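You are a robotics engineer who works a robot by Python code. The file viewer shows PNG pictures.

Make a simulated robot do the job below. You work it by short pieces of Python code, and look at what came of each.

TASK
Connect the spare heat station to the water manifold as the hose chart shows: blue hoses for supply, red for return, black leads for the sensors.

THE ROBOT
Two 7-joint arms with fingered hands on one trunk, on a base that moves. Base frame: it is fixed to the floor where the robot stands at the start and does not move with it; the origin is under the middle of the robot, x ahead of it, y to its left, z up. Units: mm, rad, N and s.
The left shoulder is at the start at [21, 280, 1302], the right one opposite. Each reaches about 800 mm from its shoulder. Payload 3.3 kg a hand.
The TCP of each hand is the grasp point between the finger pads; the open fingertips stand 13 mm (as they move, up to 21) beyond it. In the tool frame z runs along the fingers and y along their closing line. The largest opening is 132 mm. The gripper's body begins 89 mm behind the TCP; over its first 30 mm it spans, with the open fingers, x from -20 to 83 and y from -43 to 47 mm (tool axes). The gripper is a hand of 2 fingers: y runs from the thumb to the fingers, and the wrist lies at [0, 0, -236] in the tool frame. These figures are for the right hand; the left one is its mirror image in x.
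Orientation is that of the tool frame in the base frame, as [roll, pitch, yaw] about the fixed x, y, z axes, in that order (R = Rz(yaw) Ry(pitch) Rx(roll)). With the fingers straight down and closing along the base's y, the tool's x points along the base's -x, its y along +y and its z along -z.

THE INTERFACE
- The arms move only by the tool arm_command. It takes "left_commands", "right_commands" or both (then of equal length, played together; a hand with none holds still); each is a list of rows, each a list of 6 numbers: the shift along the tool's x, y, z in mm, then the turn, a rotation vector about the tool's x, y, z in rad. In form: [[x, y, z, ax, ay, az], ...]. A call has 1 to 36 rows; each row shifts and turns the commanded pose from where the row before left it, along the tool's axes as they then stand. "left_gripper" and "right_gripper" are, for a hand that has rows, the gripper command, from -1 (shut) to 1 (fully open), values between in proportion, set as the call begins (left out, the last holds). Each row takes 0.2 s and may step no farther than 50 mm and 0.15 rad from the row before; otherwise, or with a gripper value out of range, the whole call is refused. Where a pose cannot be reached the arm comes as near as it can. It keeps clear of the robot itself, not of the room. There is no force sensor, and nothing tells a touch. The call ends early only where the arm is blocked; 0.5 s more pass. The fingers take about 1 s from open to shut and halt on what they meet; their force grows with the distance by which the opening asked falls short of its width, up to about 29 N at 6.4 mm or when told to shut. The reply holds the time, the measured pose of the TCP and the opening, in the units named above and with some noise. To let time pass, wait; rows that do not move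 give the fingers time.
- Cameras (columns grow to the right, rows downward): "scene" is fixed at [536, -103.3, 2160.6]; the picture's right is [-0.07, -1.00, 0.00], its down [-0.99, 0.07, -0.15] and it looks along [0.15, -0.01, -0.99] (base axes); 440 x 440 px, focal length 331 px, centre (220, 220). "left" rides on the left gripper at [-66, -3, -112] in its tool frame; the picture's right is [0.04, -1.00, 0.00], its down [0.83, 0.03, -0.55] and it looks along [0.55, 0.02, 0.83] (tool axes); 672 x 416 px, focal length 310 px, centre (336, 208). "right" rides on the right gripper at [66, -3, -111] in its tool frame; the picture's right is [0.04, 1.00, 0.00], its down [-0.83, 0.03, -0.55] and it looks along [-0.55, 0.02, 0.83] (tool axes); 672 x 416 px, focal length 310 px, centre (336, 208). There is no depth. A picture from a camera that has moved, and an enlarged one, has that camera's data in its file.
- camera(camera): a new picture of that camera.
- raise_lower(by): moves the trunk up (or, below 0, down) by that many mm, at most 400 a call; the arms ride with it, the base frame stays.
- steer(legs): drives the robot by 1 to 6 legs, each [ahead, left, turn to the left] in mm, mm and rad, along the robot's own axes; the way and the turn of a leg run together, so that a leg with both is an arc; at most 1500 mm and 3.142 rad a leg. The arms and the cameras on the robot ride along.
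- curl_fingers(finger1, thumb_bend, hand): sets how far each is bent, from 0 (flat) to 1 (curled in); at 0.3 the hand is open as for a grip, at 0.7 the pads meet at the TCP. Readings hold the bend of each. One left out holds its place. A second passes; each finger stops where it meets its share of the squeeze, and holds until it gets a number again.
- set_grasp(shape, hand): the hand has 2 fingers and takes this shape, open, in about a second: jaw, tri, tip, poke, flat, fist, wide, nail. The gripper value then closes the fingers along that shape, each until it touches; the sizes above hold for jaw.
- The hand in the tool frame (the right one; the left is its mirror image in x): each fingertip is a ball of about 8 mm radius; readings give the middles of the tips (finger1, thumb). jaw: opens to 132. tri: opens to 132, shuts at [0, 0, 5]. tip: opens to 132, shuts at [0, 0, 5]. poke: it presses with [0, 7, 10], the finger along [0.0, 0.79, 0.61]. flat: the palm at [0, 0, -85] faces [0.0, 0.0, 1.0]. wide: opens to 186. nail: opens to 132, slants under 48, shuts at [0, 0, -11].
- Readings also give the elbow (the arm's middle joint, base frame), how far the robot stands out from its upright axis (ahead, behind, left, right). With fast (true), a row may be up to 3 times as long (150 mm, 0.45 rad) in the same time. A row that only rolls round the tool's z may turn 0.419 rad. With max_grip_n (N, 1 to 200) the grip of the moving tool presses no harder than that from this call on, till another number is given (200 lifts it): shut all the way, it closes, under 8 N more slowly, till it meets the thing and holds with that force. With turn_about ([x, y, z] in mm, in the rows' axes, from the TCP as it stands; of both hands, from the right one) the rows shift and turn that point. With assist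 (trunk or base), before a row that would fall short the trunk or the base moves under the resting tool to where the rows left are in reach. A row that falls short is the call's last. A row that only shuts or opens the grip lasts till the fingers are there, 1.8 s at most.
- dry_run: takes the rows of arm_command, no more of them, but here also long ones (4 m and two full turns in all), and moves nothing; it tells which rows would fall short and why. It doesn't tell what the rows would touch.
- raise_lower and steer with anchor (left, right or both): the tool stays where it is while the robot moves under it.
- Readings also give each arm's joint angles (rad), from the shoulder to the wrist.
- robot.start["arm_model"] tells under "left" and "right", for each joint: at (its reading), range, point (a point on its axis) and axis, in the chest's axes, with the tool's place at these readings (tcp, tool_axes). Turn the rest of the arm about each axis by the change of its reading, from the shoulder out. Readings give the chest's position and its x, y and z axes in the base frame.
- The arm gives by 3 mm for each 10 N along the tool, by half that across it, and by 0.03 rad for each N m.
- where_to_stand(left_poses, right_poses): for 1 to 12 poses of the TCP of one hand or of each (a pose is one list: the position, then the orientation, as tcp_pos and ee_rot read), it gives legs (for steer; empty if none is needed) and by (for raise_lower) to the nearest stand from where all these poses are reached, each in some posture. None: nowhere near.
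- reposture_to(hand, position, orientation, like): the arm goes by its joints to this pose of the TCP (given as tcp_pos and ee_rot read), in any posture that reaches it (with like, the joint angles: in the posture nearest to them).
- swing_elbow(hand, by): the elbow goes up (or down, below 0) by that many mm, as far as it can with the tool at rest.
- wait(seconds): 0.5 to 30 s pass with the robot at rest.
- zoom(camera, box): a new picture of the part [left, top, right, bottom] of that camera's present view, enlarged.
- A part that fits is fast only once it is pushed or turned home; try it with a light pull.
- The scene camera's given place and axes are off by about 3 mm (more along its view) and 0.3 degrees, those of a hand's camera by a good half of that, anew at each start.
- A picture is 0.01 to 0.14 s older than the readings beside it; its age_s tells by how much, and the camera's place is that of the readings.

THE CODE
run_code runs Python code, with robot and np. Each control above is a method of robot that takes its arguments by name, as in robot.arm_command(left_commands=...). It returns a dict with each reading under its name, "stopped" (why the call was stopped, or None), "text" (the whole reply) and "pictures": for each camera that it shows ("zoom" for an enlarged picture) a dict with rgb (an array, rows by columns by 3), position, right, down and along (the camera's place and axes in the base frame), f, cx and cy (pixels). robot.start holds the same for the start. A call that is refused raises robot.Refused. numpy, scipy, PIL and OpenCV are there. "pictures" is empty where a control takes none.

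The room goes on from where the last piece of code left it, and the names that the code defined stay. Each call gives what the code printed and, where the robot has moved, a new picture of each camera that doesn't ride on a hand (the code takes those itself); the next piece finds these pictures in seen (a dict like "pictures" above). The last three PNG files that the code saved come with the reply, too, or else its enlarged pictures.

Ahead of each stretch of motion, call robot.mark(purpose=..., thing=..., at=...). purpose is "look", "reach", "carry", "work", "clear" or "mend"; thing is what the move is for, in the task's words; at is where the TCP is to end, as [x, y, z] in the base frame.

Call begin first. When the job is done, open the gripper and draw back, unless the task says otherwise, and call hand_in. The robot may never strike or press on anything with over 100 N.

Request:
begin()

```text
The code runs in /workdir/runs/start0.
t: 0.0
left_tcp_pos: [273.2, 73.9, 1349.4]
left_ee_rot: [3.141, -0.001, 3.141]
left_grip_width: 131.8
left_shape: jaw
left_bend: [0.3, 0.3]
left_fingertips: [[0.5, 73.5, 5.3], [0.0, -75.2, 6.0]]
left_joint angles: [2.943, -0.079, -2.119, 1.452, -1.175, 1.424, -1.721]
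left_elbow: [94.3, 233.2, 1580.3]
right_tcp_pos: [239.3, -153.9, 1241.0]
right_ee_rot: [3.14, -0.002, 3.139]
right_grip_width: 131.8
right_shape: jaw
right_bend: [0.3, 0.3]
right_fingertips: [[0.3, 73.2, 4.6], [-0.3, -73.9, 5.1]]
right_joint angles: [2.433, 0.4, -1.459, 2.143, -1.457, 0.897, 1.847]
right_elbow: [203.1, -368.4, 1518.3]
trunk travel left (down, up): [-583.0, 178.0]
robot x, y, heading: [3.5, -3.7, 0.002]
stands out: [365.0, 280.0, 338.0, 425.0]
chest position: [5.4, -1.0, 1300.9]
chest axes: [[1.0, 0.0, -0.0089], [0.0, 1.0, 0.0007], [0.0089, -0.0007, 1.0]]
at 0 s; pictures: scene
```

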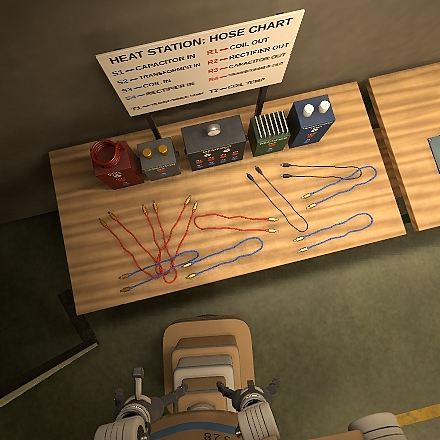

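```python
import json
from PIL import Image
print({k:v for k,v in robot.start.items() if k not in('pictures','text')})
p=robot.start['pictures']['scene']
print({k:v for k,v in p.items() if k!='rgb'})
for n,b in [('a',[90,0,310,130]),('b',[80,90,210,200]),('c',[170,95,260,185])]:
    r=robot.zoom(camera='scene',box=b)
    z=r['pictures']['zoom']; print({k:v for k,v in z.items() if k!='rgb'}, z['rgb'].shape)
    Image.fromarray(z['rgb']).save(n+'.png')
```

```text
{'stopped': None, 't': 0.0, 'left_tcp_pos': [273.2, 73.9, 1349.4], 'left_ee_rot': [3.141, -0.001, 3.141], 'left_grip_width': 131.8, 'left_shape': 'jaw', 'left_bend': [0.3, 0.3], 'left_fingertips': [[0.5, 73.5, 5.3], [0.0, -75.2, 6.0]], 'left_joint angles': [2.943, -0.079, -2.119, 1.452, -1.175, 1.424, -1.721], 'left_elbow': [94.3, 233.2, 1580.3], 'right_tcp_pos': [239.3, -153.9, 1241.0], 'right_ee_rot': [3.14, -0.002, 3.139], 'right_grip_width': 131.8, 'right_shape': 'jaw', 'right_bend': [0.3, 0.3], 'right_fingertips': [[0.3, 73.2, 4.6], [-0.3, -73.9, 5.1]], 'right_joint angles': [2.433, 0.4, -1.459, 2.143, -1.457, 0.897, 1.847], 'right_elbow': [203.1, -368.4, 1518.3], 'trunk travel left (down, up)': [-583.0, 178.0], 'robot x, y, heading': [3.5, -3.7, 0.002], 'stands out': [365.0, 280.0, 338.0, 425.0], 'chest position': [5.4, -1.0, 1300.9], 'chest axes': [[1.0, 0.0, -0.0089], [0.0, 1.0, 0.0007], [0.0089, -0.0007, 1.0]], 'arm_model': {'left': {'at': [2.94193, -0.07906, -2.11831, 1.45281, -1.17391, 1.42349, -1.72089], 'range': [[-1.15192, 2.96706], [-0.40143, 2.56563], [-2.56563, 2.56563], [0.03491, 2.51327], [-1.46608, 1.46608], [-2.00713, 2.00713], [-3.00197, 3.00197]], 'point': [[16.8, 215.1, 0.8], [16.8, 281.1, 0.7], [33.9, 274.3, 86.1], [87.8, 234.2, 280.7], [194.0, 65.6, 298.5], [263.3, 76.1, 288.8], [263.8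, 76.1, 233.8]], 'axis': [[0.0, -1.0, 0.0007], [-0.9806, 0.0001, 0.196], [-0.1954, 0.0783, -0.9776], [0.8454, 0.5188, -0.1274], [-0.1355, -0.0225, -0.9905], [-0.1497, 0.9887, -0.0019], [-0.0098, 0.0005, 1.0]], 'slides': [False, False, False, False, False, False, False], 'tcp': [265.6, 76.0, 52.5], 'tool_axes': [[-1.0, -0.0002, -0.0098], [-0.0002, 1.0, -0.0005], [0.0098, -0.0005, -1.0]]}, 'right': {'at': [2.43264, 0.39933, -1.45892, 2.14274, -1.45822, 0.89675, 1.84708], 'range': [[-1.15192, 2.96706], [-0.40143, 2.56563], [-2.56563, 2.56563], [0.03491, 2.51327], [-1.46608, 1.46608], [-2.00713, 2.00713], [-3.00197, 3.00197]], 'point': [[16.8, -213.3, 1.1], [16.8, -279.3, 1.1], [69.1, -313.2, 62.4], [195.7, -366.5, 215.6], [176.0, -167.6, 223.7], [229.7, -152.5, 180.0], [230.3, -152.5, 125.0]], 'axis': [[0.0, -1.0, 0.0007], [0.7606, -0.0005, -0.6492], [0.5982, -0.3883, 0.701], [-0.784, -0.1025, 0.6122], [0.5927, 0.1692, 0.7874], [-0.2713, 0.9625, -0.0026], [0.0102, 0.0002, -0.9999]], 'slides': [False, False, False, False, False, False, False], 'tcp': [232.1, -152.5, -56.3], 'tool_axes': [[-0.9999, 0.0015, -0.0102], [0.0015, 1.0, 0.0002], [0.0102, 0.0002, -0.9999]]}}}
{'position': array([ 536. , -103.3, 2160.6]), 'right': array([-0.0674, -0.9977,  0.    ]), 'down': array([-0.987 ,  0.0667, -0.1462]), 'along': array([ 0.1458, -0.0099, -0.9893]), 'f': 330.8, 'cx': 220.0, 'cy': 220.0, 'age_s': 0.023}
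{'position': array([ 536. , -103.3, 2160.6]), 'right': array([-0.0674, -0.9977,  0.    ]), 'down': array([-0.987 ,  0.0667, -0.1462]), 'along': array([ 0.1458, -0.0099, -0.9893]), 'f': 661.7, 'cx': 260.0, 'cy': 440.0, 'age_s': 0.023} (440, 440, 3)
{'position': array([ 536. , -103.3, 2160.6]), 'right': array([-0.0674, -0.9977,  0.    ]), 'down': array([-0.987 ,  0.0667, -0.1462]), 'along': array([ 0.1458, -0.0099, -0.9893]), 'f': 1119.8, 'cx': 473.8, 'cy': 473.8, 'age_s': 0.023} (440, 440, 3)
{'position': array([ 536. , -103.3, 2160.6]), 'right': array([-0.0674, -0.9977,  0.    ]), 'down': array([-0.987 ,  0.0667, -0.1462]), 'along': array([ 0.1458, -0.0099, -0.9893]), 'f': 1617.4, 'cx': 244.4, 'cy': 611.1, 'age_s': 0.023} (440, 440, 3)
at 0 s; pictures: a.png, b.png, c.png
```

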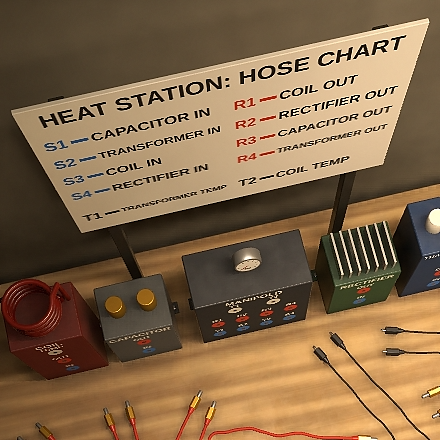

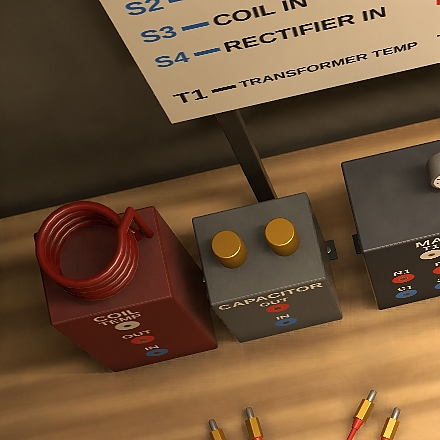

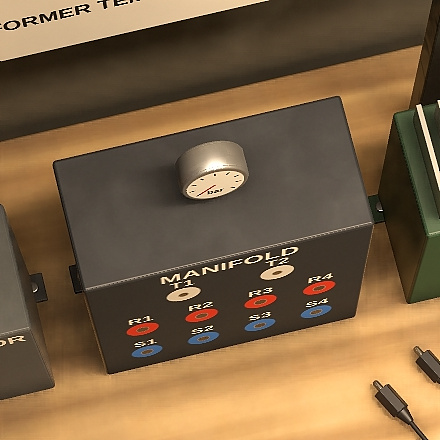

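```python
for n,b in [('a',[240,85,340,185]),('b',[85,180,215,310]),('c',[230,140,390,300])]:
    r=robot.zoom(camera='scene',box=b)
    z=r['pictures']['zoom']
    Image.fromarray(z['rgb']).resize((880,880),Image.LANCZOS).save(n+'.png')
```

```text
at 0 s; pictures: a.png, b.png, c.png
```

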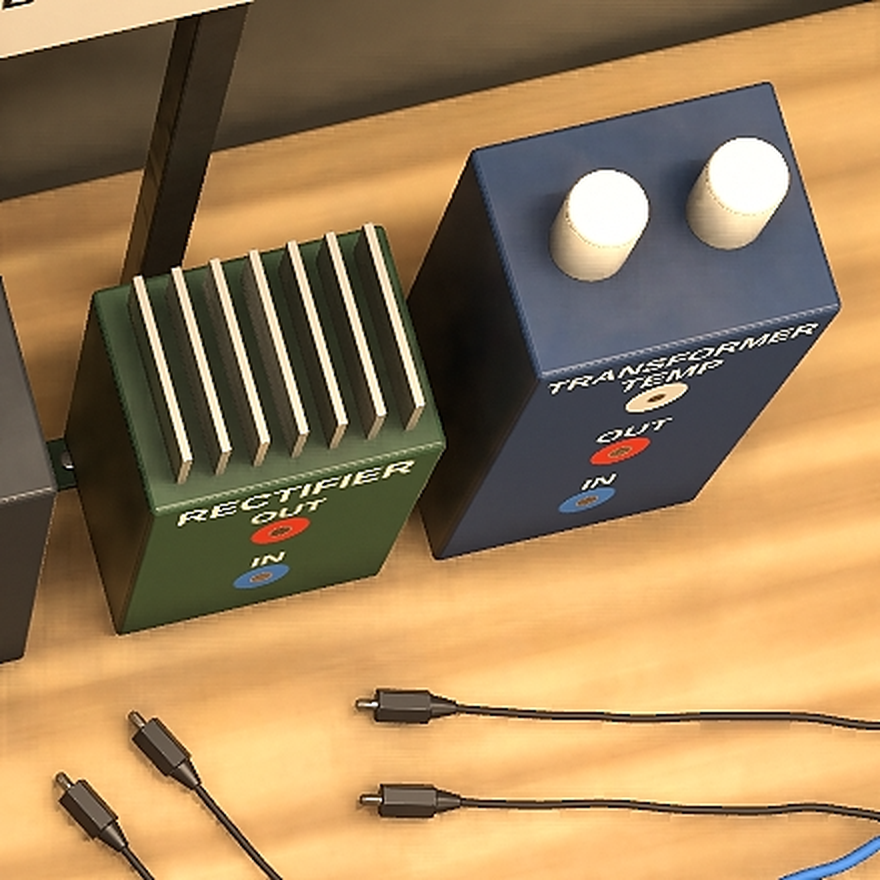

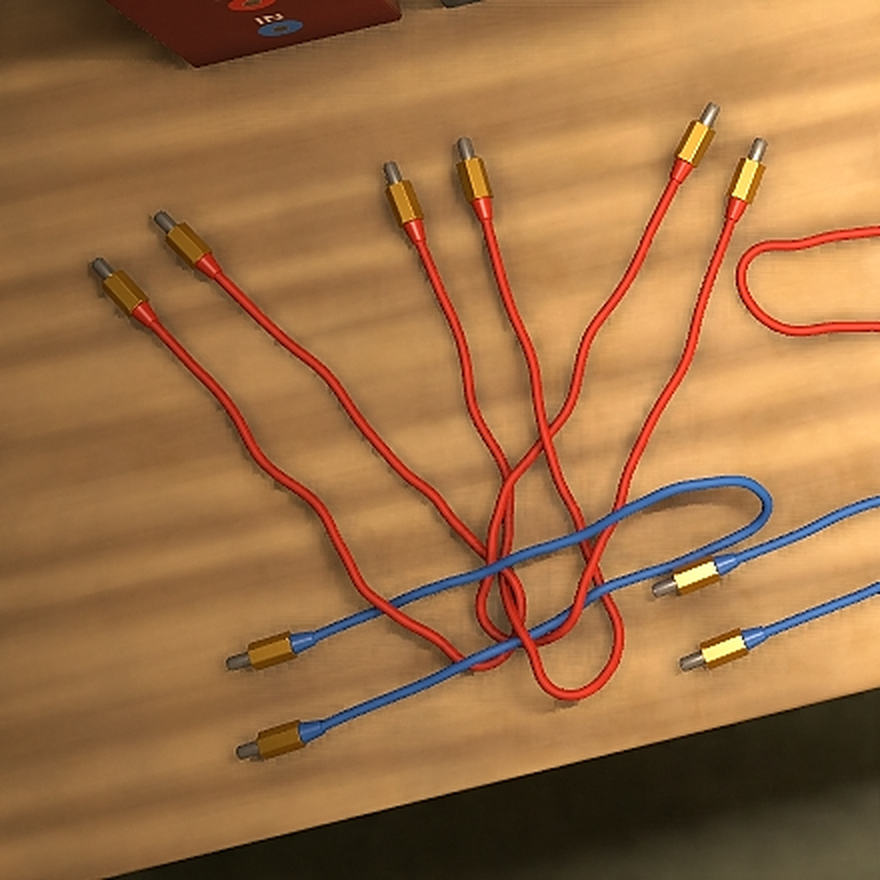

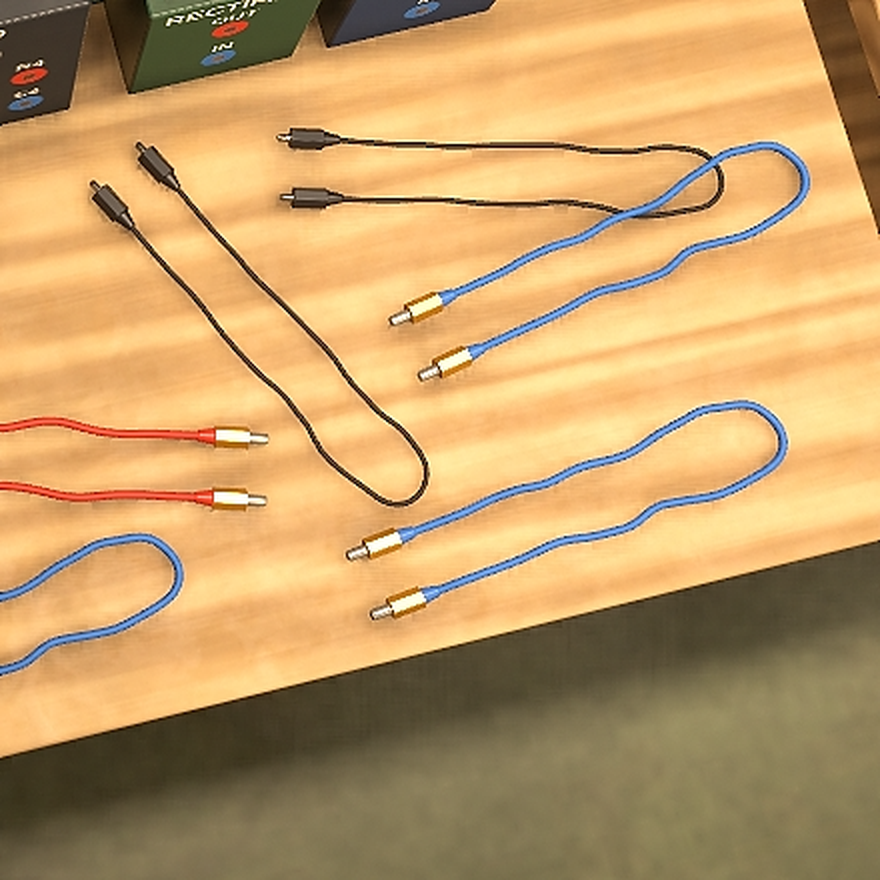

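```python
import cv2
P={}
for c in ['left','right']:
    r=robot.camera(camera=c); P[c]=r['pictures'][c]
    print({k:v for k,v in P[c].items() if k!='rgb'})
    Image.fromarray(P[c]['rgb']).resize((1344,832),Image.LANCZOS).save(c+'.png')
r=robot.zoom(camera='scene',box=[110,10,300,130])
Image.fromarray(r['pictures']['zoom']['rgb']).resize((880,880),Image.LANCZOS).save('a.png')
```

```text
{'position': array([ 340.4,   71.3, 1462.6]), 'right': array([-4.070e-02, -9.992e-01, -5.000e-04]), 'down': array([-0.8318,  0.0336,  0.554 ]), 'along': array([-0.5535,  0.0228, -0.8325]), 'f': 309.9, 'cx': 336.0, 'cy': 208.0, 'age_s': 0.032}
{'position': array([ 172.5, -155.9, 1353.9]), 'right': array([-0.0384,  0.9992,  0.003 ]), 'down': array([0.8329, 0.0304, 0.5525]), 'along': array([ 0.552 ,  0.0237, -0.8334]), 'f': 309.9, 'cx': 336.0, 'cy': 208.0, 'age_s': 0.033}
at 0 s; pictures: left.png, right.png, a.png
```

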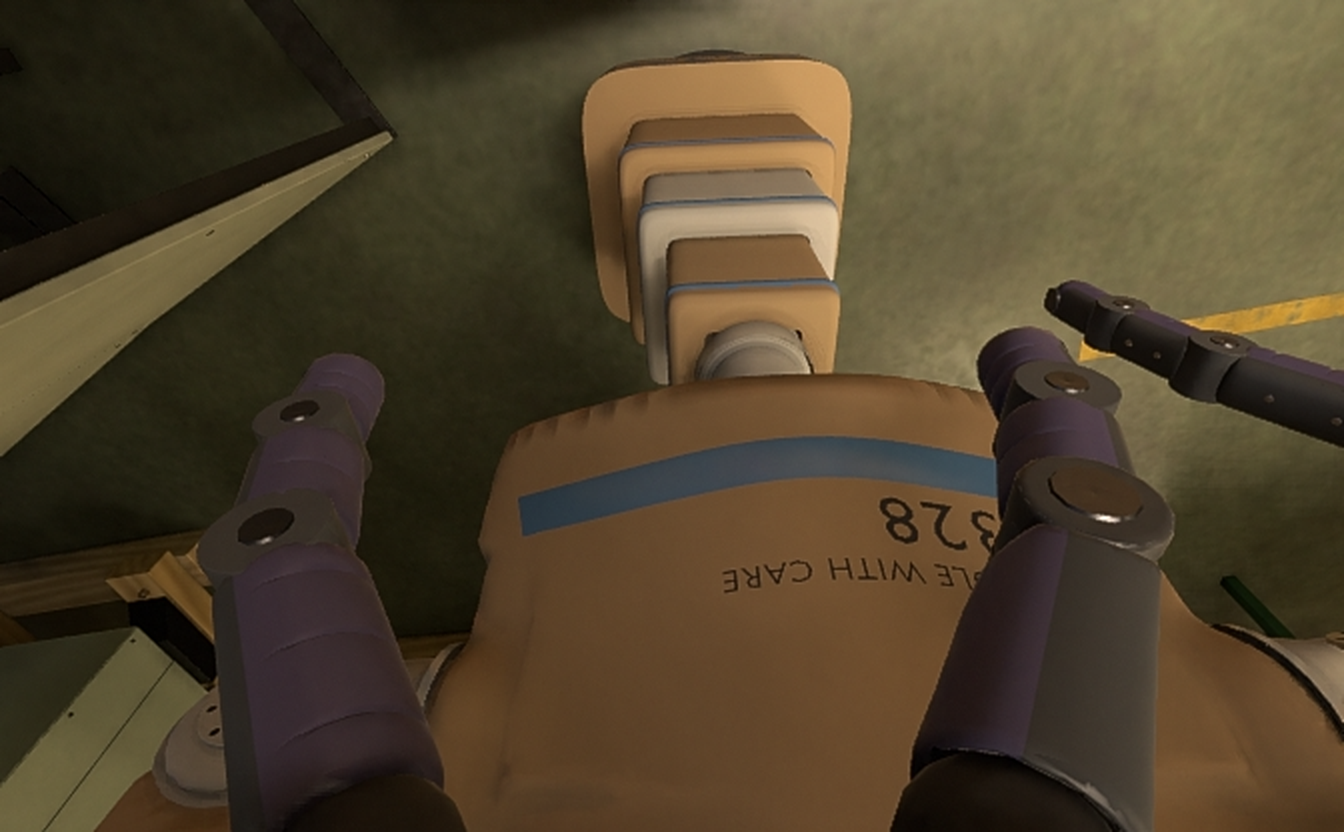

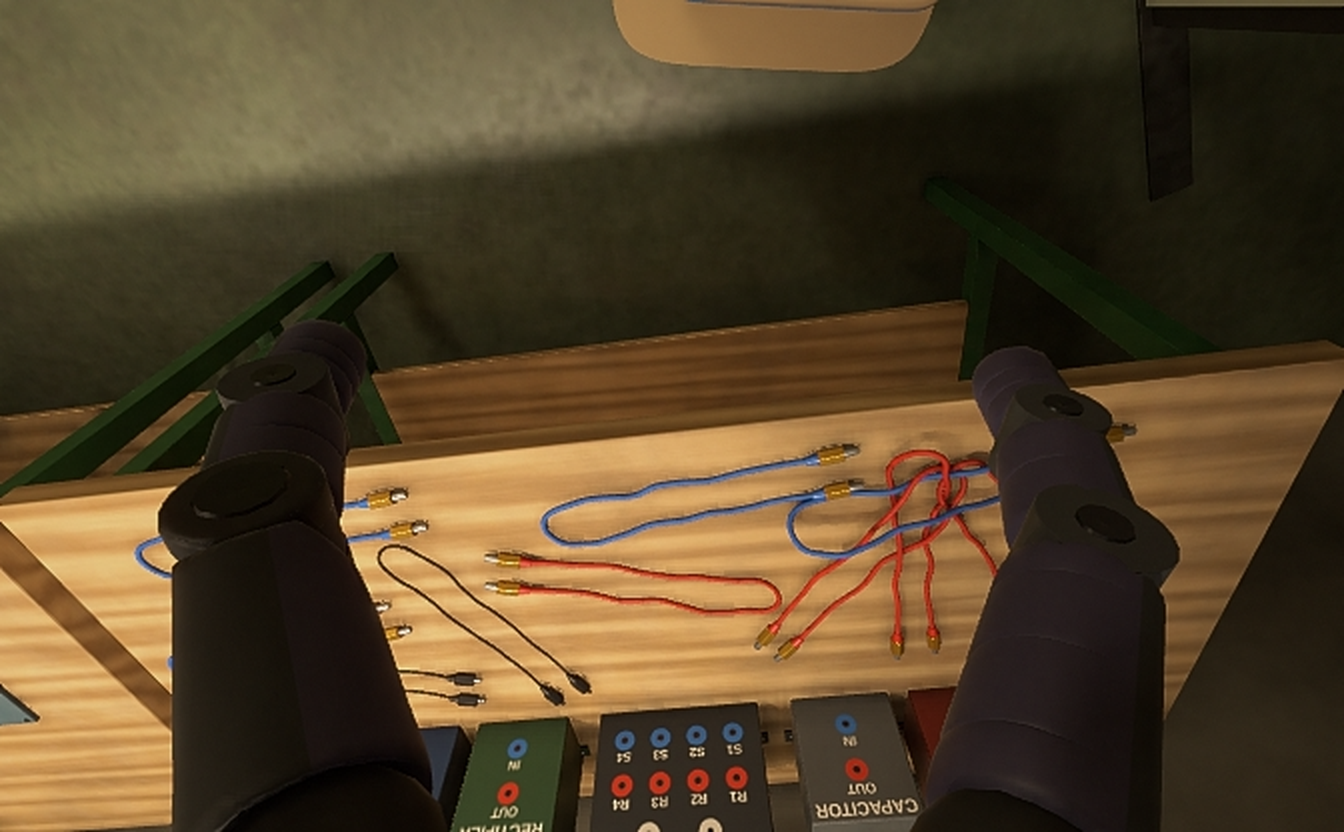

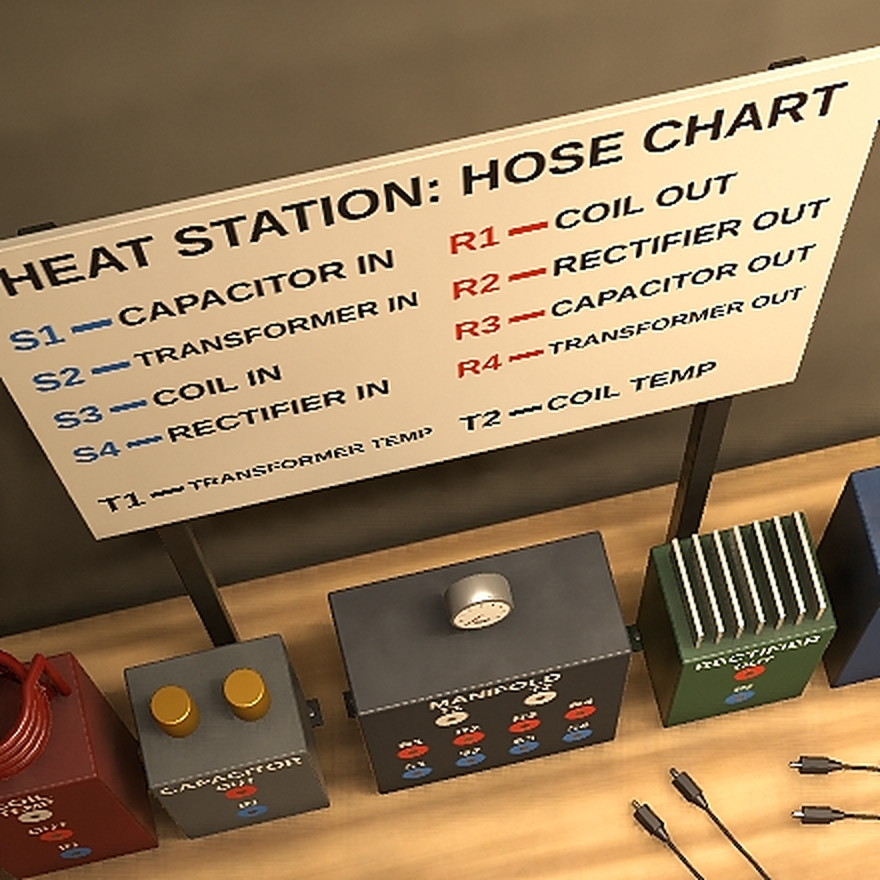

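```python
from scipy.spatial.transform import Rotation as Rot
def ray(p,u,v):
    d=np.array(p['along'])+np.array(p['right'])*(u-p['cx'])/p['f']+np.array(p['down'])*(v-p['cy'])/p['f']
    return np.array(p['position'],float),d/np.linalg.norm(d)
def proj(p,X):
    d=np.asarray(X,float)-p['position']; z=d@p['along']
    return np.stack([p['cx']+p['f']*(d@p['right'])/z,p['cy']+p['f']*(d@p['down'])/z],-1)
def tri(rays):
    A=np.zeros((3,3));b=np.zeros(3)
    for o,d in rays:
        M=np.eye(3)-np.outer(d,d);A+=M;b+=M@o
    X=np.linalg.solve(A,b)
    return X,[round(float(np.linalg.norm(np.cross(X-o,d))),1) for o,d in rays]
def onz(p,u,v,z):
    o,d=ray(p,u,v); return o+d*(z-o[2])/d[2]
def zoom(c,b,name=None,s=2):
    z=robot.zoom(camera=c,box=[int(x) for x in b])['pictures']['zoom']
    if name: save(z,name,s)
    return z
def save(z,name,s=2):
    im=Image.fromarray(z['rgb']); 
    if s!=1: im=im.resize((int(im.width*s),int(im.height*s)),Image.LANCZOS)
    im.save(name+'.png')
np.set_printoptions(precision=1,suppress=True,linewidth=160)
Z={}
Z['r1']=zoom('right',[220,330,359,416],'a')
Z['r2']=zoom('right',[330,330,469,416],'b')
Z['r3']=zoom('right',[180,200,450,367],'c')
for k in Z: print(k,{a:v for a,v in Z[k].items() if a in('f','cx','cy')},Z[k]['rgb'].shape)
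```

```text
r1 {'f': 1498.1, 'cx': 560.8, 'cy': -589.6} (416, 672, 3)
r2 {'f': 1498.1, 'cx': 29.0, 'cy': -589.6} (416, 672, 3)
r3 {'f': 771.3, 'cx': 388.3, 'cy': 20.1} (416, 672, 3)
at 0 s; pictures: a.png, b.png, c.png
```

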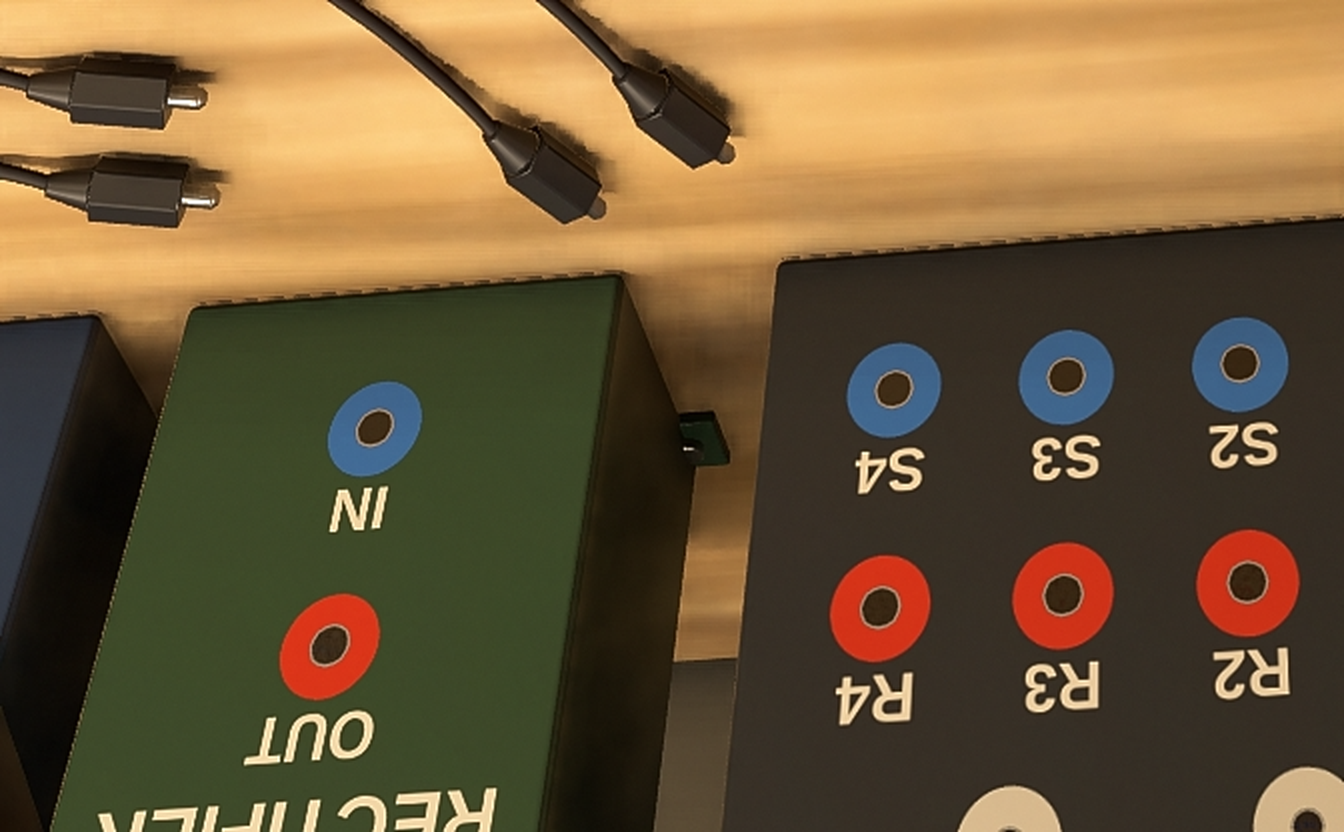

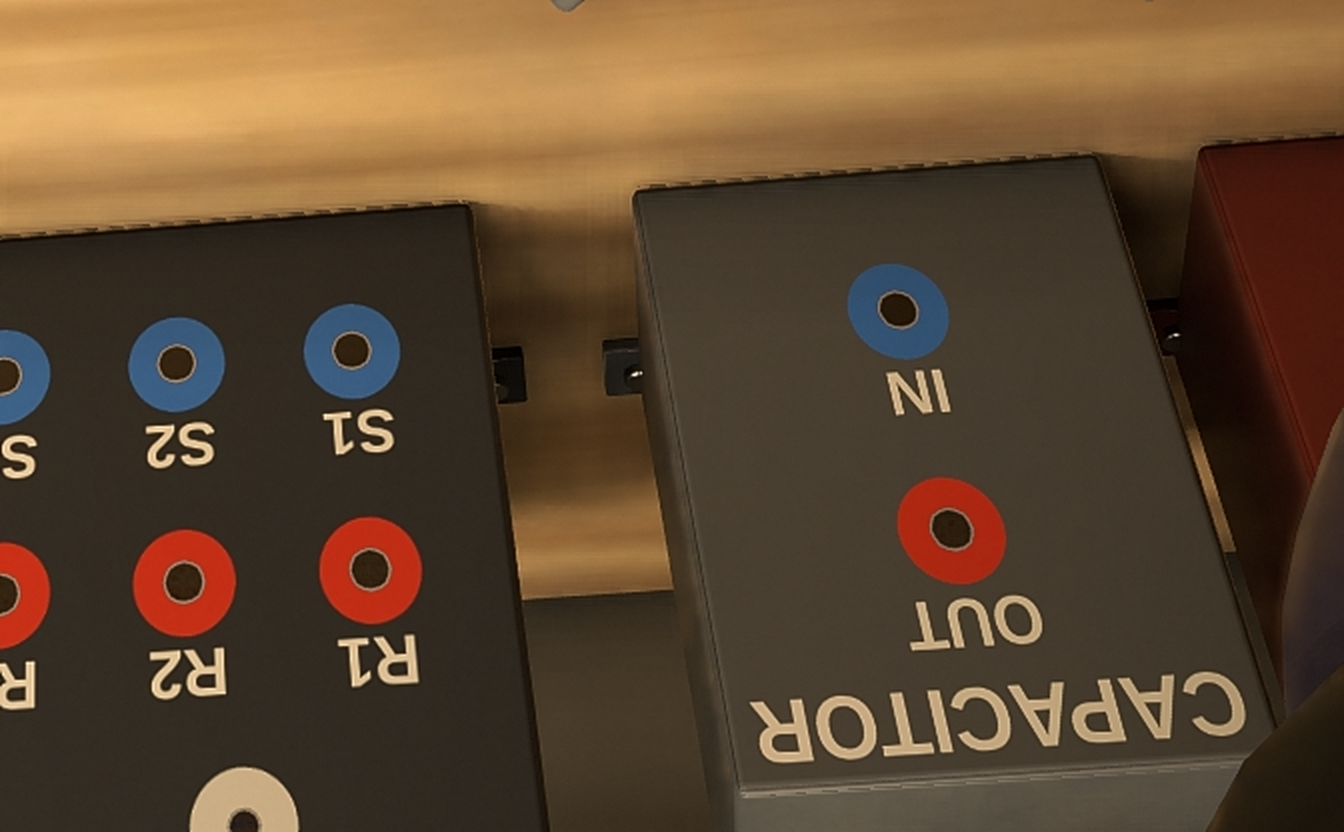

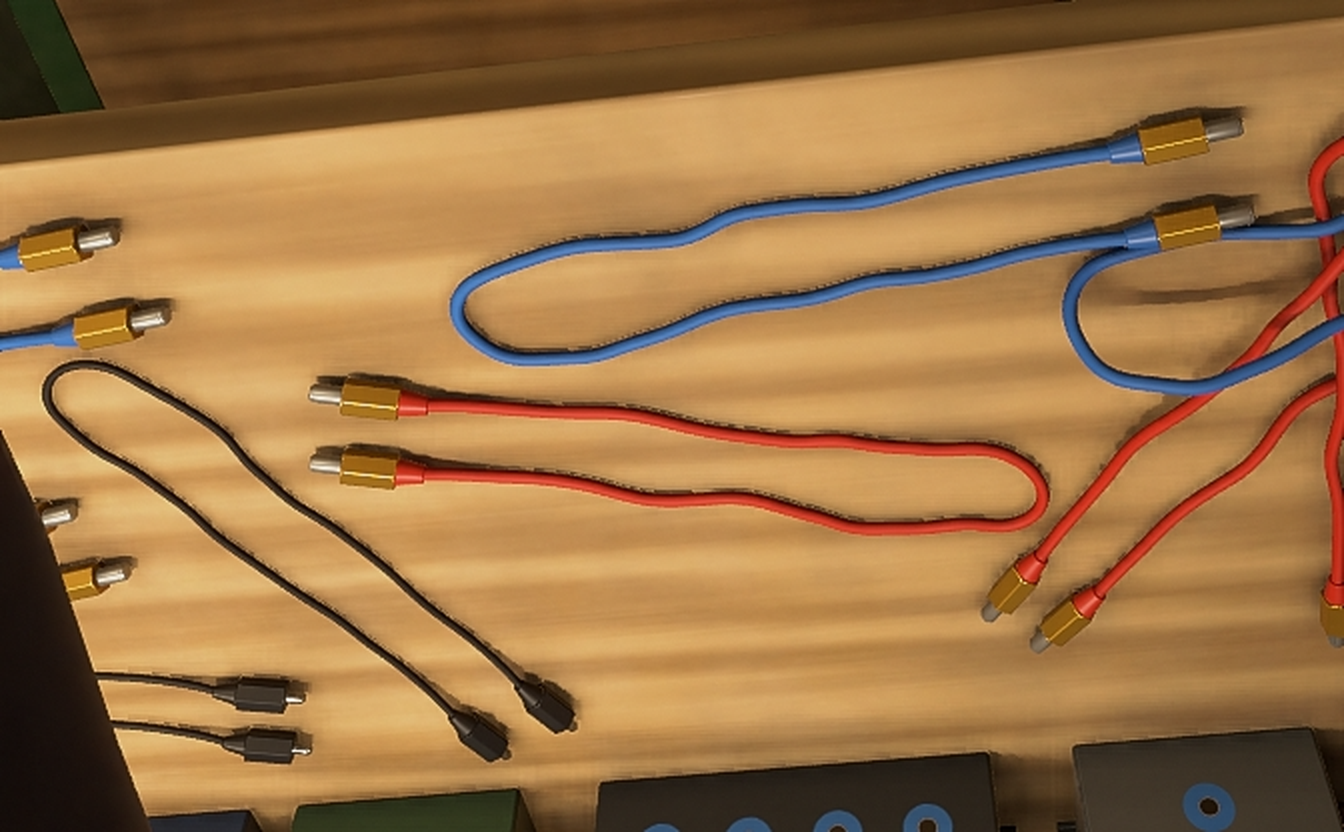

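```python
from scipy import ndimage as ndi
def hsv(z): return cv2.cvtColor(z['rgb'],cv2.COLOR_RGB2HSV).astype(int)
def cmask(z,col):
    h=hsv(z);H,S,V=h[...,0],h[...,1],h[...,2]
    if col=='blue': return (H>95)&(H<120)&(S>70)&(V>90)
    if col=='red': return ((H<8)|(H>172))&(S>150)&(V>130)
    if col=='white': return (S<110)&(V>150)
def rings(z,col,amin=80):
    m=cmask(z,col); m=ndi.binary_fill_holes(m); m=ndi.binary_opening(m,iterations=2)
    L,n=ndi.label(m); out=[]
    for i in range(1,n+1):
        mm=(L==i)
        if mm.sum()<amin: continue
        c=max(cv2.findContours(mm.astype(np.uint8),cv2.RETR_EXTERNAL,cv2.CHAIN_APPROX_NONE)[0],key=len)
        if len(c)<6: continue
        e=cv2.fitEllipse(c); q=mm.sum()/(np.pi*(e[1][0]+1)*(e[1][1]+1)/4)
        if 0.9<q<1.1: out.append((round(e[0][0]+.5,2),round(e[0][1]+.5,2),round(e[1][0]+1,1),round(e[1][1]+1,1)))
    return sorted(out)
Z['s1']=zoom('scene',[98,140,172,214],'a')
Z['s2']=zoom('scene',[178,115,252,189],'b')
Z['s3']=zoom('scene',[252,100,326,174],'c')
for k in ['r1','r2','s1','s2','s3']:
    for col in ['blue','red','white']: print(k,col,rings(Z[k],col))
```

```text
r1 blue [(187.42, 214.56, 40.3, 53.3), (447.04, 195.23, 43.8, 50.1), (533.19, 188.72, 45.1, 49.3), (620.13, 182.37, 46.6, 48.6)]
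r1 red [(164.82, 323.47, 43.2, 57.8), (440.13, 304.31, 48.0, 55.3), (531.53, 298.05, 49.4, 54.4), (623.94, 291.67, 51.0, 53.6)]
r1 white [(175.87, 367.46, 19.7, 26.4)]
r2 blue [(88.34, 182.4, 46.3, 48.7), (176.02, 175.83, 46.9, 47.9), (449.06, 155.8, 44.5, 52.6)]
r2 red [(92.24, 291.67, 50.9, 53.5), (185.28, 285.26, 50.9, 53.4), (475.77, 265.45, 48.8, 58.0)]
r2 white [(423.14, 363.78, 28.6, 33.6), (509.1, 309.93, 21.7, 26.4)]
s1 blue [(395.64, 209.29, 11.6, 37.3)]
s1 red [(144.05, 240.06, 12.7, 40.9), (380.95, 184.46, 13.2, 40.8)]
s1 white [(93.82, 198.03, 8.0, 23.3), (116.54, 215.39, 13.9, 43.2), (424.59, 150.82, 7.8, 22.9)]
s2 blue [(131.34, 308.34, 11.4, 36.9), (200.02, 292.17, 11.4, 37.1), (268.66, 276.1, 11.3, 37.2), (336.9, 260.07, 11.3, 36.6)]
s2 red [(125.84, 281.47, 13.1, 39.7), (197.35, 264.76, 13.1, 40.3), (269.15, 247.92, 13.2, 40.0), (340.49, 231.14, 13.1, 40.1)]
s2 white [(175.57, 238.98, 14.5, 41.8), (214.4, 105.71, 29.3, 72.4), (260.8, 196.81, 8.4, 23.0), (289.3, 212.44, 14.3, 41.5), (303.95, 186.67, 8.5, 21.2)]
s3 blue [(105.3, 300.27, 11.3, 37.8), (325.35, 248.66, 11.5, 40.1)]
s3 red [(118.0, 269.36, 12.4, 40.0), (347.67, 215.53, 12.5, 41.9)]
s3 white [(107.59, 418.27, 12.2, 18.4), (273.25, 412.46, 11.8, 33.8), (286.25, 375.02, 13.5, 53.2), (335.65, 61.95, 55.8, 78.1), (372.25, 179.37, 13.4, 43.8), (420.9, 376.57, 19.8, 51.0), (422.43, 42.94, 40.3, 81.1)]
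at 0 s; pictures: a.png, b.png, c.png
```

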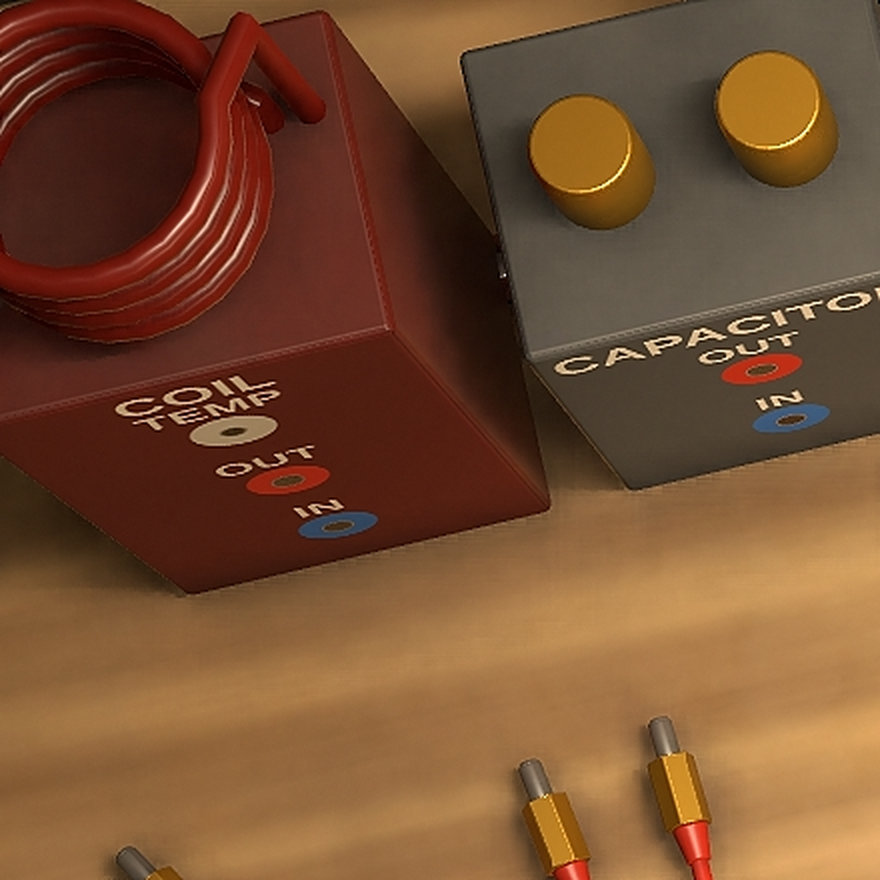

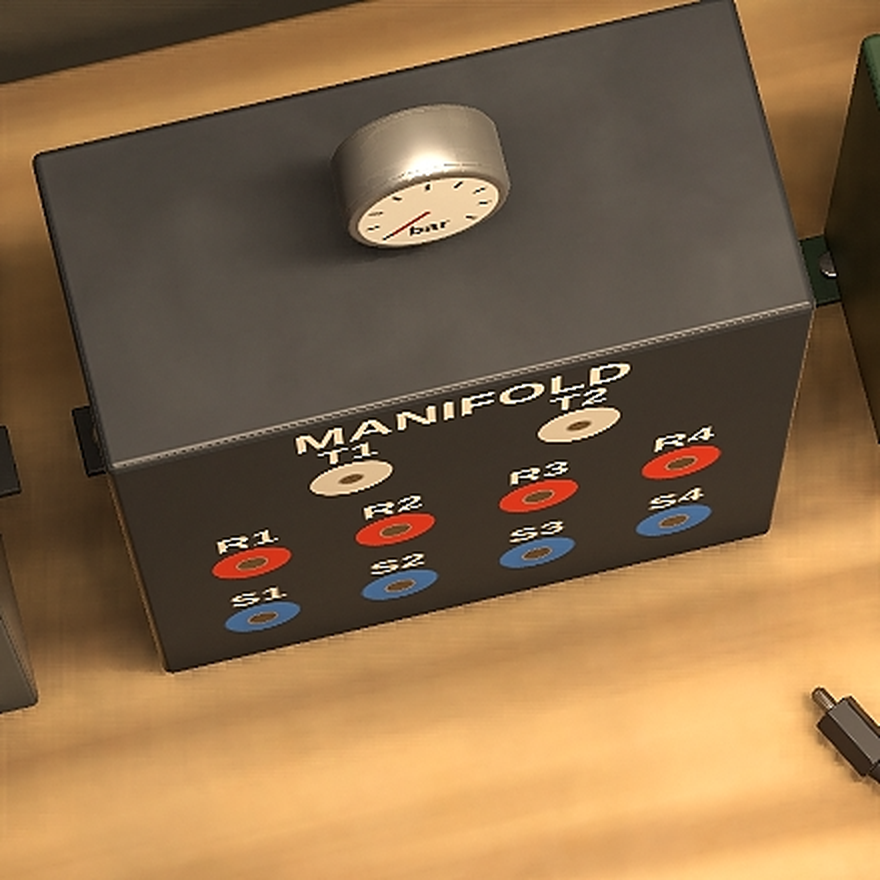

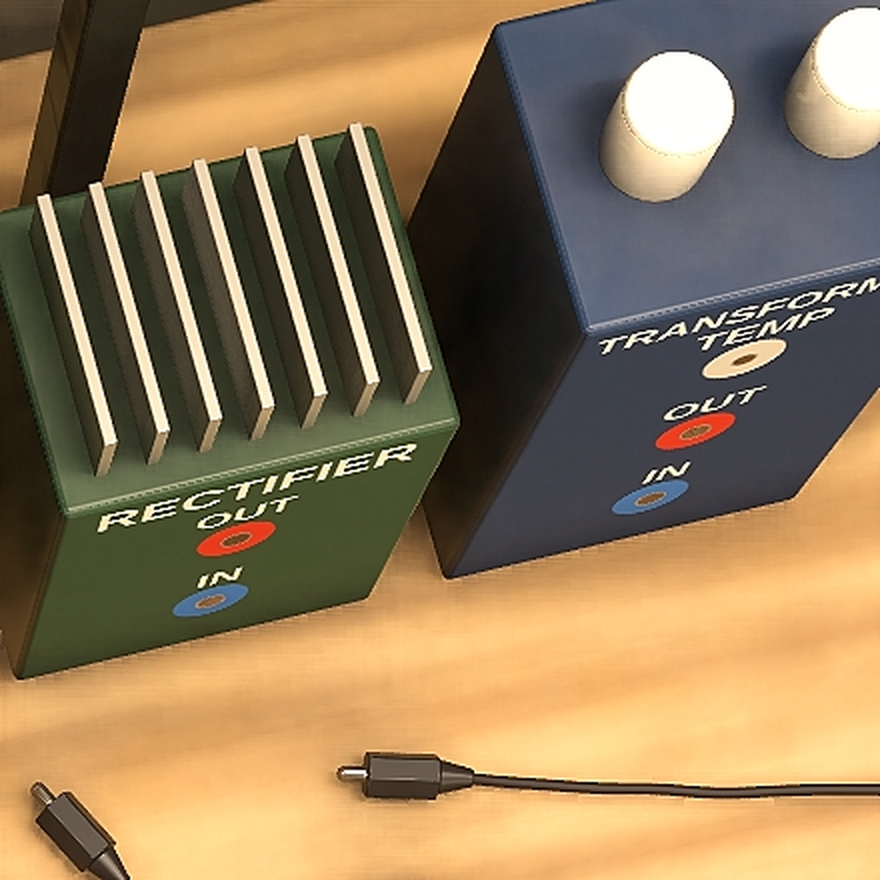

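```python
obs={
'S1':[('s2',131.34,308.34),('r2',176.02,175.83)],
'S2':[('s2',200.02,292.17),('r2',88.34,182.4)],
'S3':[('s2',268.66,276.1),('r1',533.19,188.72)],
'S4':[('s2',336.9,260.07),('r1',447.04,195.23)],
'R1':[('s2',125.84,281.47),('r2',185.28,285.26)],
'R2':[('s2',197.35,264.76),('r2',92.24,291.67)],
'R3':[('s2',269.15,247.92),('r1',531.53,298.05)],
'R4':[('s2',340.49,231.14),('r1',440.13,304.31)],
'T1':[('s2',175.57,238.98),('r2',122,412.5)],
'capIN':[('s1',395.64,209.29),('r2',449.06,155.8)],
'capOUT':[('s1',380.95,184.46),('r2',475.77,265.45)],
'recIN':[('s3',105.3,300.27),('r1',187.42,214.56)],
'recOUT':[('s3',118,269.36),('r1',164.82,323.47)],
'man_bl':[('s2',84,336),('r2',236,101)],
'man_br':[('s2',385,266),('r1',389,130)],
'rec_bl':[('s3',10,339.5),('r1',311,136)],
'rec_br':[('s3',184,299),('r1',95,153)],
'k1tip':[('s3',169,387),('r1',110,99)],
}
X0={}
for k,o in obs.items():
    X,e=tri([ray(Z[a],u,v) for a,u,v in o]); X0[k]=X; print(k,X,e)
```

```text
S1 [930.1 -51.  925.5] [1.9, 1.9]
S2 [938.1 -96.2 925.4] [2.0, 2.0]
S3 [ 946.1 -141.4  925.1] [2.1, 2.1]
S4 [ 954.  -186.6  925. ] [2.1, 2.1]
R1 [930.2 -51.  980.1] [1.8, 1.8]
R2 [938.1 -96.1 980. ] [1.8, 1.8]
R3 [ 946.1 -141.4  979.8] [1.9, 1.9]
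R4 [ 954.1 -186.6  979.6] [2.0, 2.0]
T1 [ 936.5  -84.4 1034. ] [1.7, 1.7]
capIN [905.8  87.1 926.2] [1.6, 1.6]
capOUT [905.9  87.2 980.7] [1.6, 1.6]
recIN [ 978.5 -325.2  924.5] [2.3, 2.3]
recOUT [ 978.6 -325.2  979.2] [2.1, 2.1]
man_bl [925.5 -16.2 886.3] [2.4, 2.4]
man_br [ 961.1 -221.1  885.4] [2.3, 2.3]
rec_bl [ 969.4 -265.1  884.9] [3.0, 3.0]
rec_br [ 990.1 -385.7  884.9] [2.2, 2.2]
k1tip [ 927.5 -368.2  891. ] [2.4, 2.4]
at 0 s; pictures: none, as the robot has not moved
```

```python
TH=np.radians(10.0); ZT=885.0
A=np.array([np.cos(TH),np.sin(TH),0]);B=np.array([-np.sin(TH),np.cos(TH),0]);UP=np.array([0,0,1.])
O=np.array([942.1,-118.8,ZT]); RW=np.stack([A,B,UP],1)
def W(a,b=None,h=None):
    v=np.array([a,b,h],float) if b is not None else np.asarray(a,float)
    return O+v@RW.T
def toW(X): return (np.asarray(X,float)-O)@RW
def mosaic(boxes):
    return [zoom('scene',b) for b in boxes]
def topmap(name='map',h=6,a0=60,a1=-520,b0=720,b1=-720,s=1.0,tile=110,grid=True):
    aa,bb=np.meshgrid(np.arange(a0,a1,-1/s),np.arange(b0,b1,-1/s),indexing='ij')
    X=W(np.stack([aa,bb,np.full_like(aa,h)],-1))
    uv=proj(robot.start['pictures']['scene'],X)
    out=np.zeros(aa.shape+(3,),np.uint8)
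    u0,v0=np.clip(uv.reshape(-1,2).min(0),0,440);u1,v1=np.clip(uv.reshape(-1,2).max(0),0,440)
    st=tile-4
    for u in np.arange(u0-2,u1,st):
        for v in np.arange(v0-2,v1,st):
            u_=int(np.clip(u,0,440-tile));v_=int(np.clip(v,0,440-tile))
            m=(uv[...,0]>u_+1)&(uv[...,0]<u_+tile-1)&(uv[...,1]>v_+1)&(uv[...,1]<v_+tile-1)
            if not m.any(): continue
            z=zoom('scene',[u_,v_,u_+tile,v_+tile])
            q=(proj(z,X)-.5).astype(np.float32)
            im=cv2.remap(z['rgb'],q[...,0],q[...,1],cv2.INTER_CUBIC)
            out[m]=im[m]
    raw=out.copy()
    if grid:
        stp=100 if s<2.5 else 20
        ov=out.copy()
        for a in range(int(np.ceil(a1/stp))*stp,int(a0)+1,stp):
            y=int((a0-a)*s);cv2.line(ov,(0,y),(out.shape[1],y),(255,255,255),1)
        for b in range(int(np.ceil(b1/stp))*stp,int(b0)+1,stp):
            x=int((b0-b)*s);cv2.line(ov,(x,0),(x,out.shape[0]),(255,255,255),1)
        out=cv2.addWeighted(ov,.3,out,.7,0)
        for a in range(int(np.ceil(a1/stp))*stp,int(a0)+1,stp):
            cv2.putText(out,str(a),(2,int((a0-a)*s)-2),0,.45,(255,255,255),1)
        for b in range(int(np.ceil(b1/stp))*stp,int(b0)+1,stp):
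            cv2.putText(out,str(b),(int((b0-b)*s)+2,12),0,.45,(255,255,255),1)
    if name: Image.fromarray(out).save(name+'.png')
    return raw
m0=topmap('a',a0=250)
_=topmap('b',a0=-220,a1=-440,b0=520,b1=130,s=3,tile=74)
_=topmap('c',a0=-160,a1=-300,b0=-140,b1=-360,s=5,tile=74)
print(toW([3.5,-3.7,0]))
```

```text
[-904.4  276.3 -885. ]
at 0 s; pictures: a.png, b.png, c.png
```

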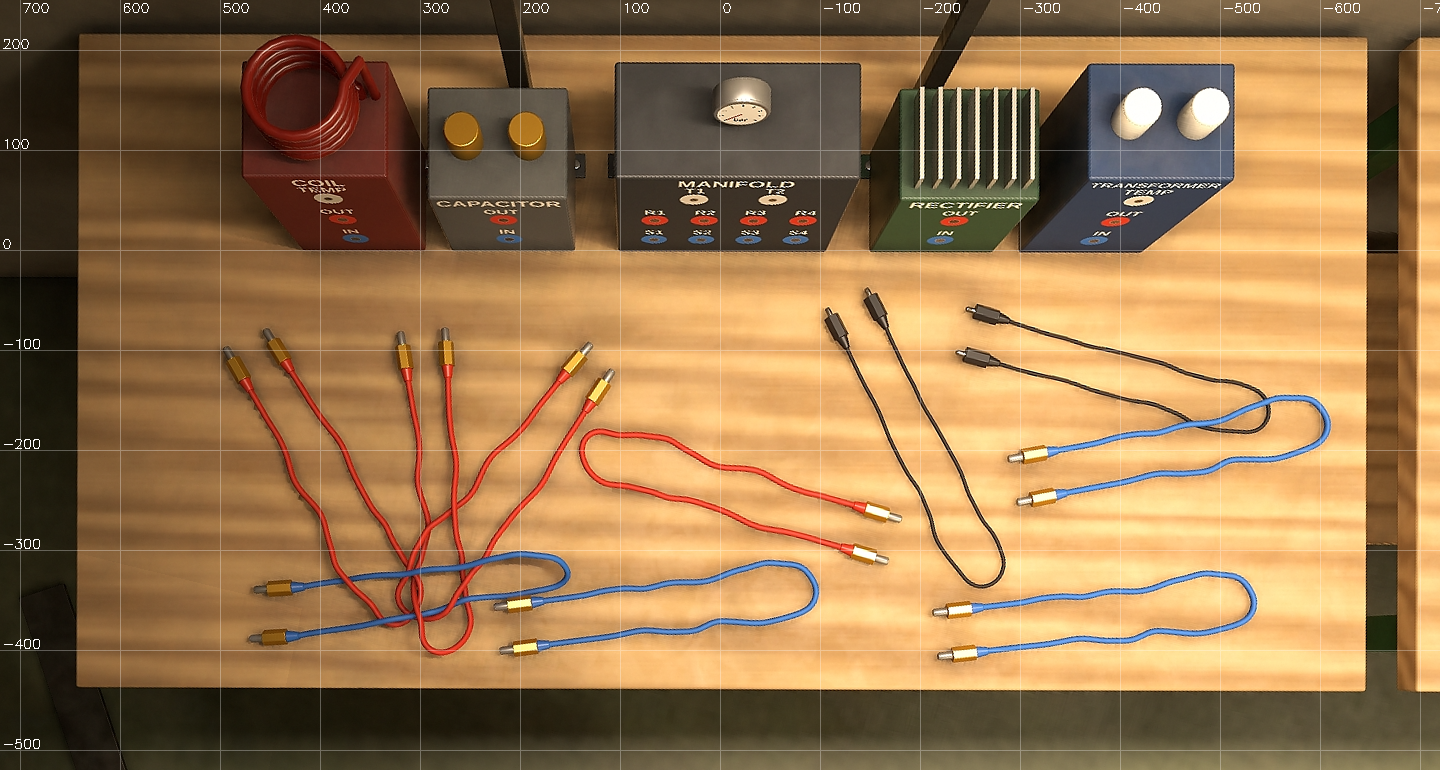

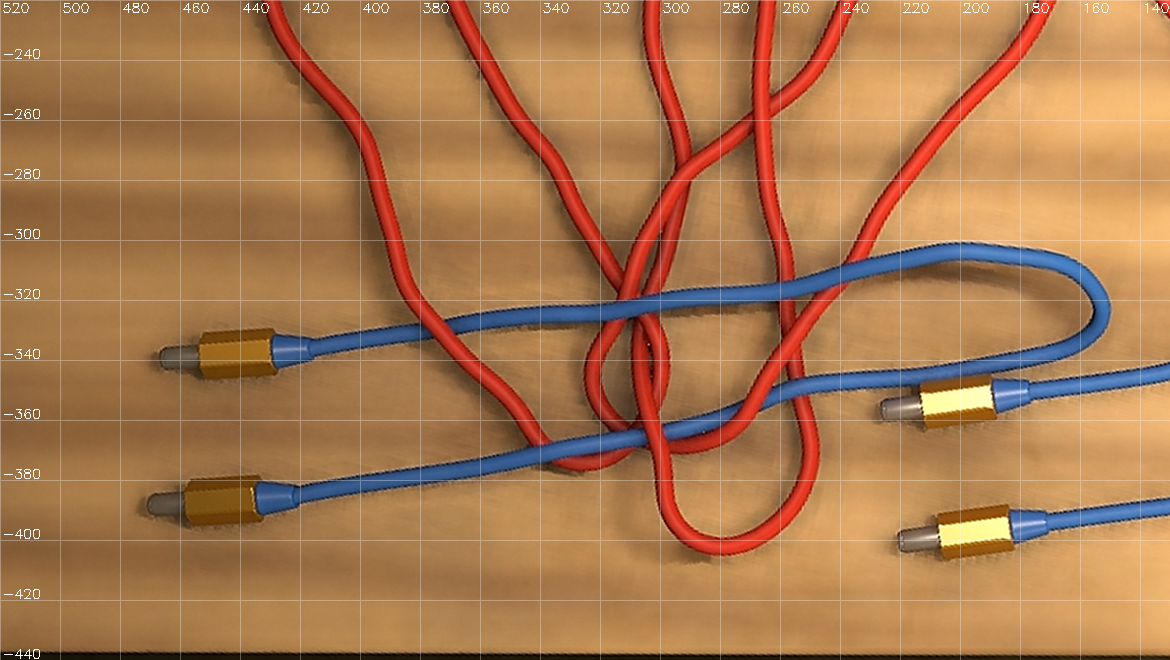

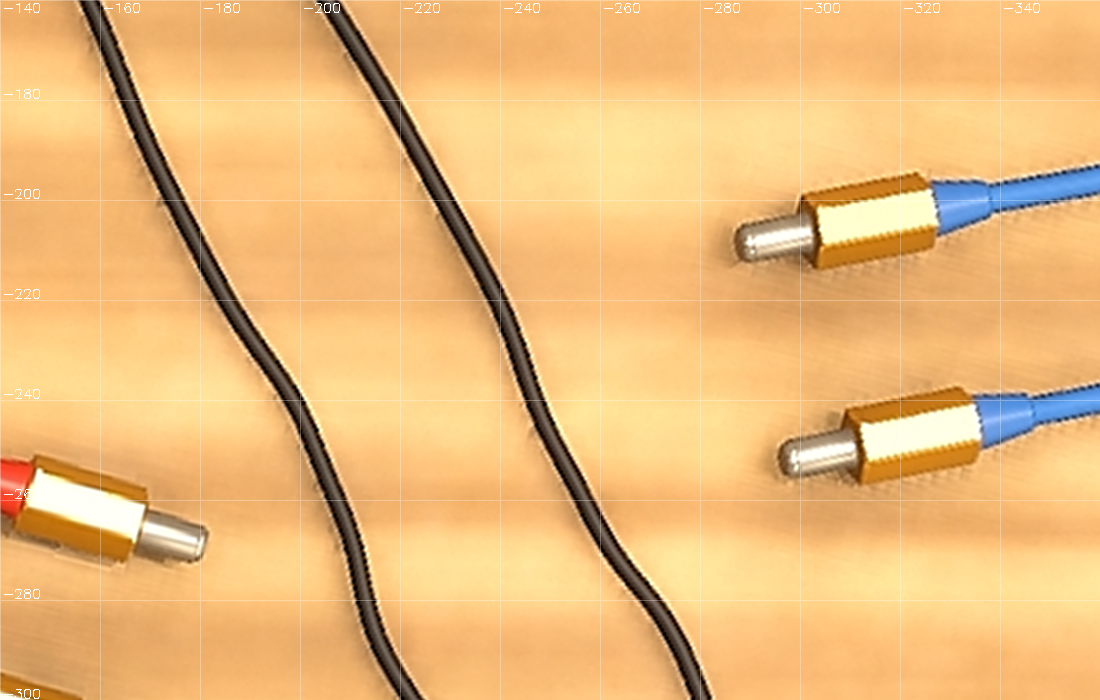

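```python
np.set_printoptions(precision=2,suppress=True,linewidth=160)
def Rtool(hand,yaw,tilt,camtop):
    # yaw: plug heading in W (deg); tilt: fingers leaning from straight down toward plug heading
    y=np.radians(yaw)+TH;t=np.radians(tilt)
    d=np.array([np.cos(y),np.sin(y),0])
    z=np.sin(t)*d-np.cos(t)*UP
    xt=np.cos(t)*d+np.sin(t)*UP
    s=1 if (hand=='right')==camtop else -1
    x=s*xt
    return np.stack([x,np.cross(z,x),z],1)
def rpy(R): return Rot.from_matrix(R).as_euler('xyz')
def pose(p,R): return [float(v) for v in list(p)+list(rpy(R))]
for tilt,ct in [(30,False),(45,True),(55,True),(65,True)]:
    ps=[pose(W(-12,b,40),Rtool('right',0,tilt,ct)) for b in(-69,-210)]+[pose(W(-360,-237,8),Rtool('right',96,tilt,ct))]
    r=robot.where_to_stand(right_poses=ps); print(tilt,ct,r['text'])
sc=robot.start['pictures']['scene']
for nm,s,l in [('base front mid',(206,316),(716/2,52/2)),('step1',(205,336),(715/2,116/2)),('step2',(202,355),(728/2,171/2))]:
    X,e=tri([ray(sc,*s),ray(P['left'],*l)]);print(nm,X,e)
_=zoom('scene',[130,300,270,440],'a')
_=zoom('right',[200,0,672,292],'b')
```

```text
30 False legs: [[375.0, 0.0, 0.0]]
by: -200.0
45 True legs: [[375.0, 0.0, 0.0]]
by: -100.0
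55 True legs: [[300.0, -75.0, 0.0]]
by: -200.0
65 True legs: [[375.0, -75.0, 0.0]]
by: -100.0
base front mid [265.63  -4.09 151.75] [2.5, 2.5]
step1 [173.93   3.35 259.04] [1.7, 1.7]
step2 [151.79   4.11 581.32] [2.8, 2.8]
at 0 s; pictures: scene, a.png, b.png
```

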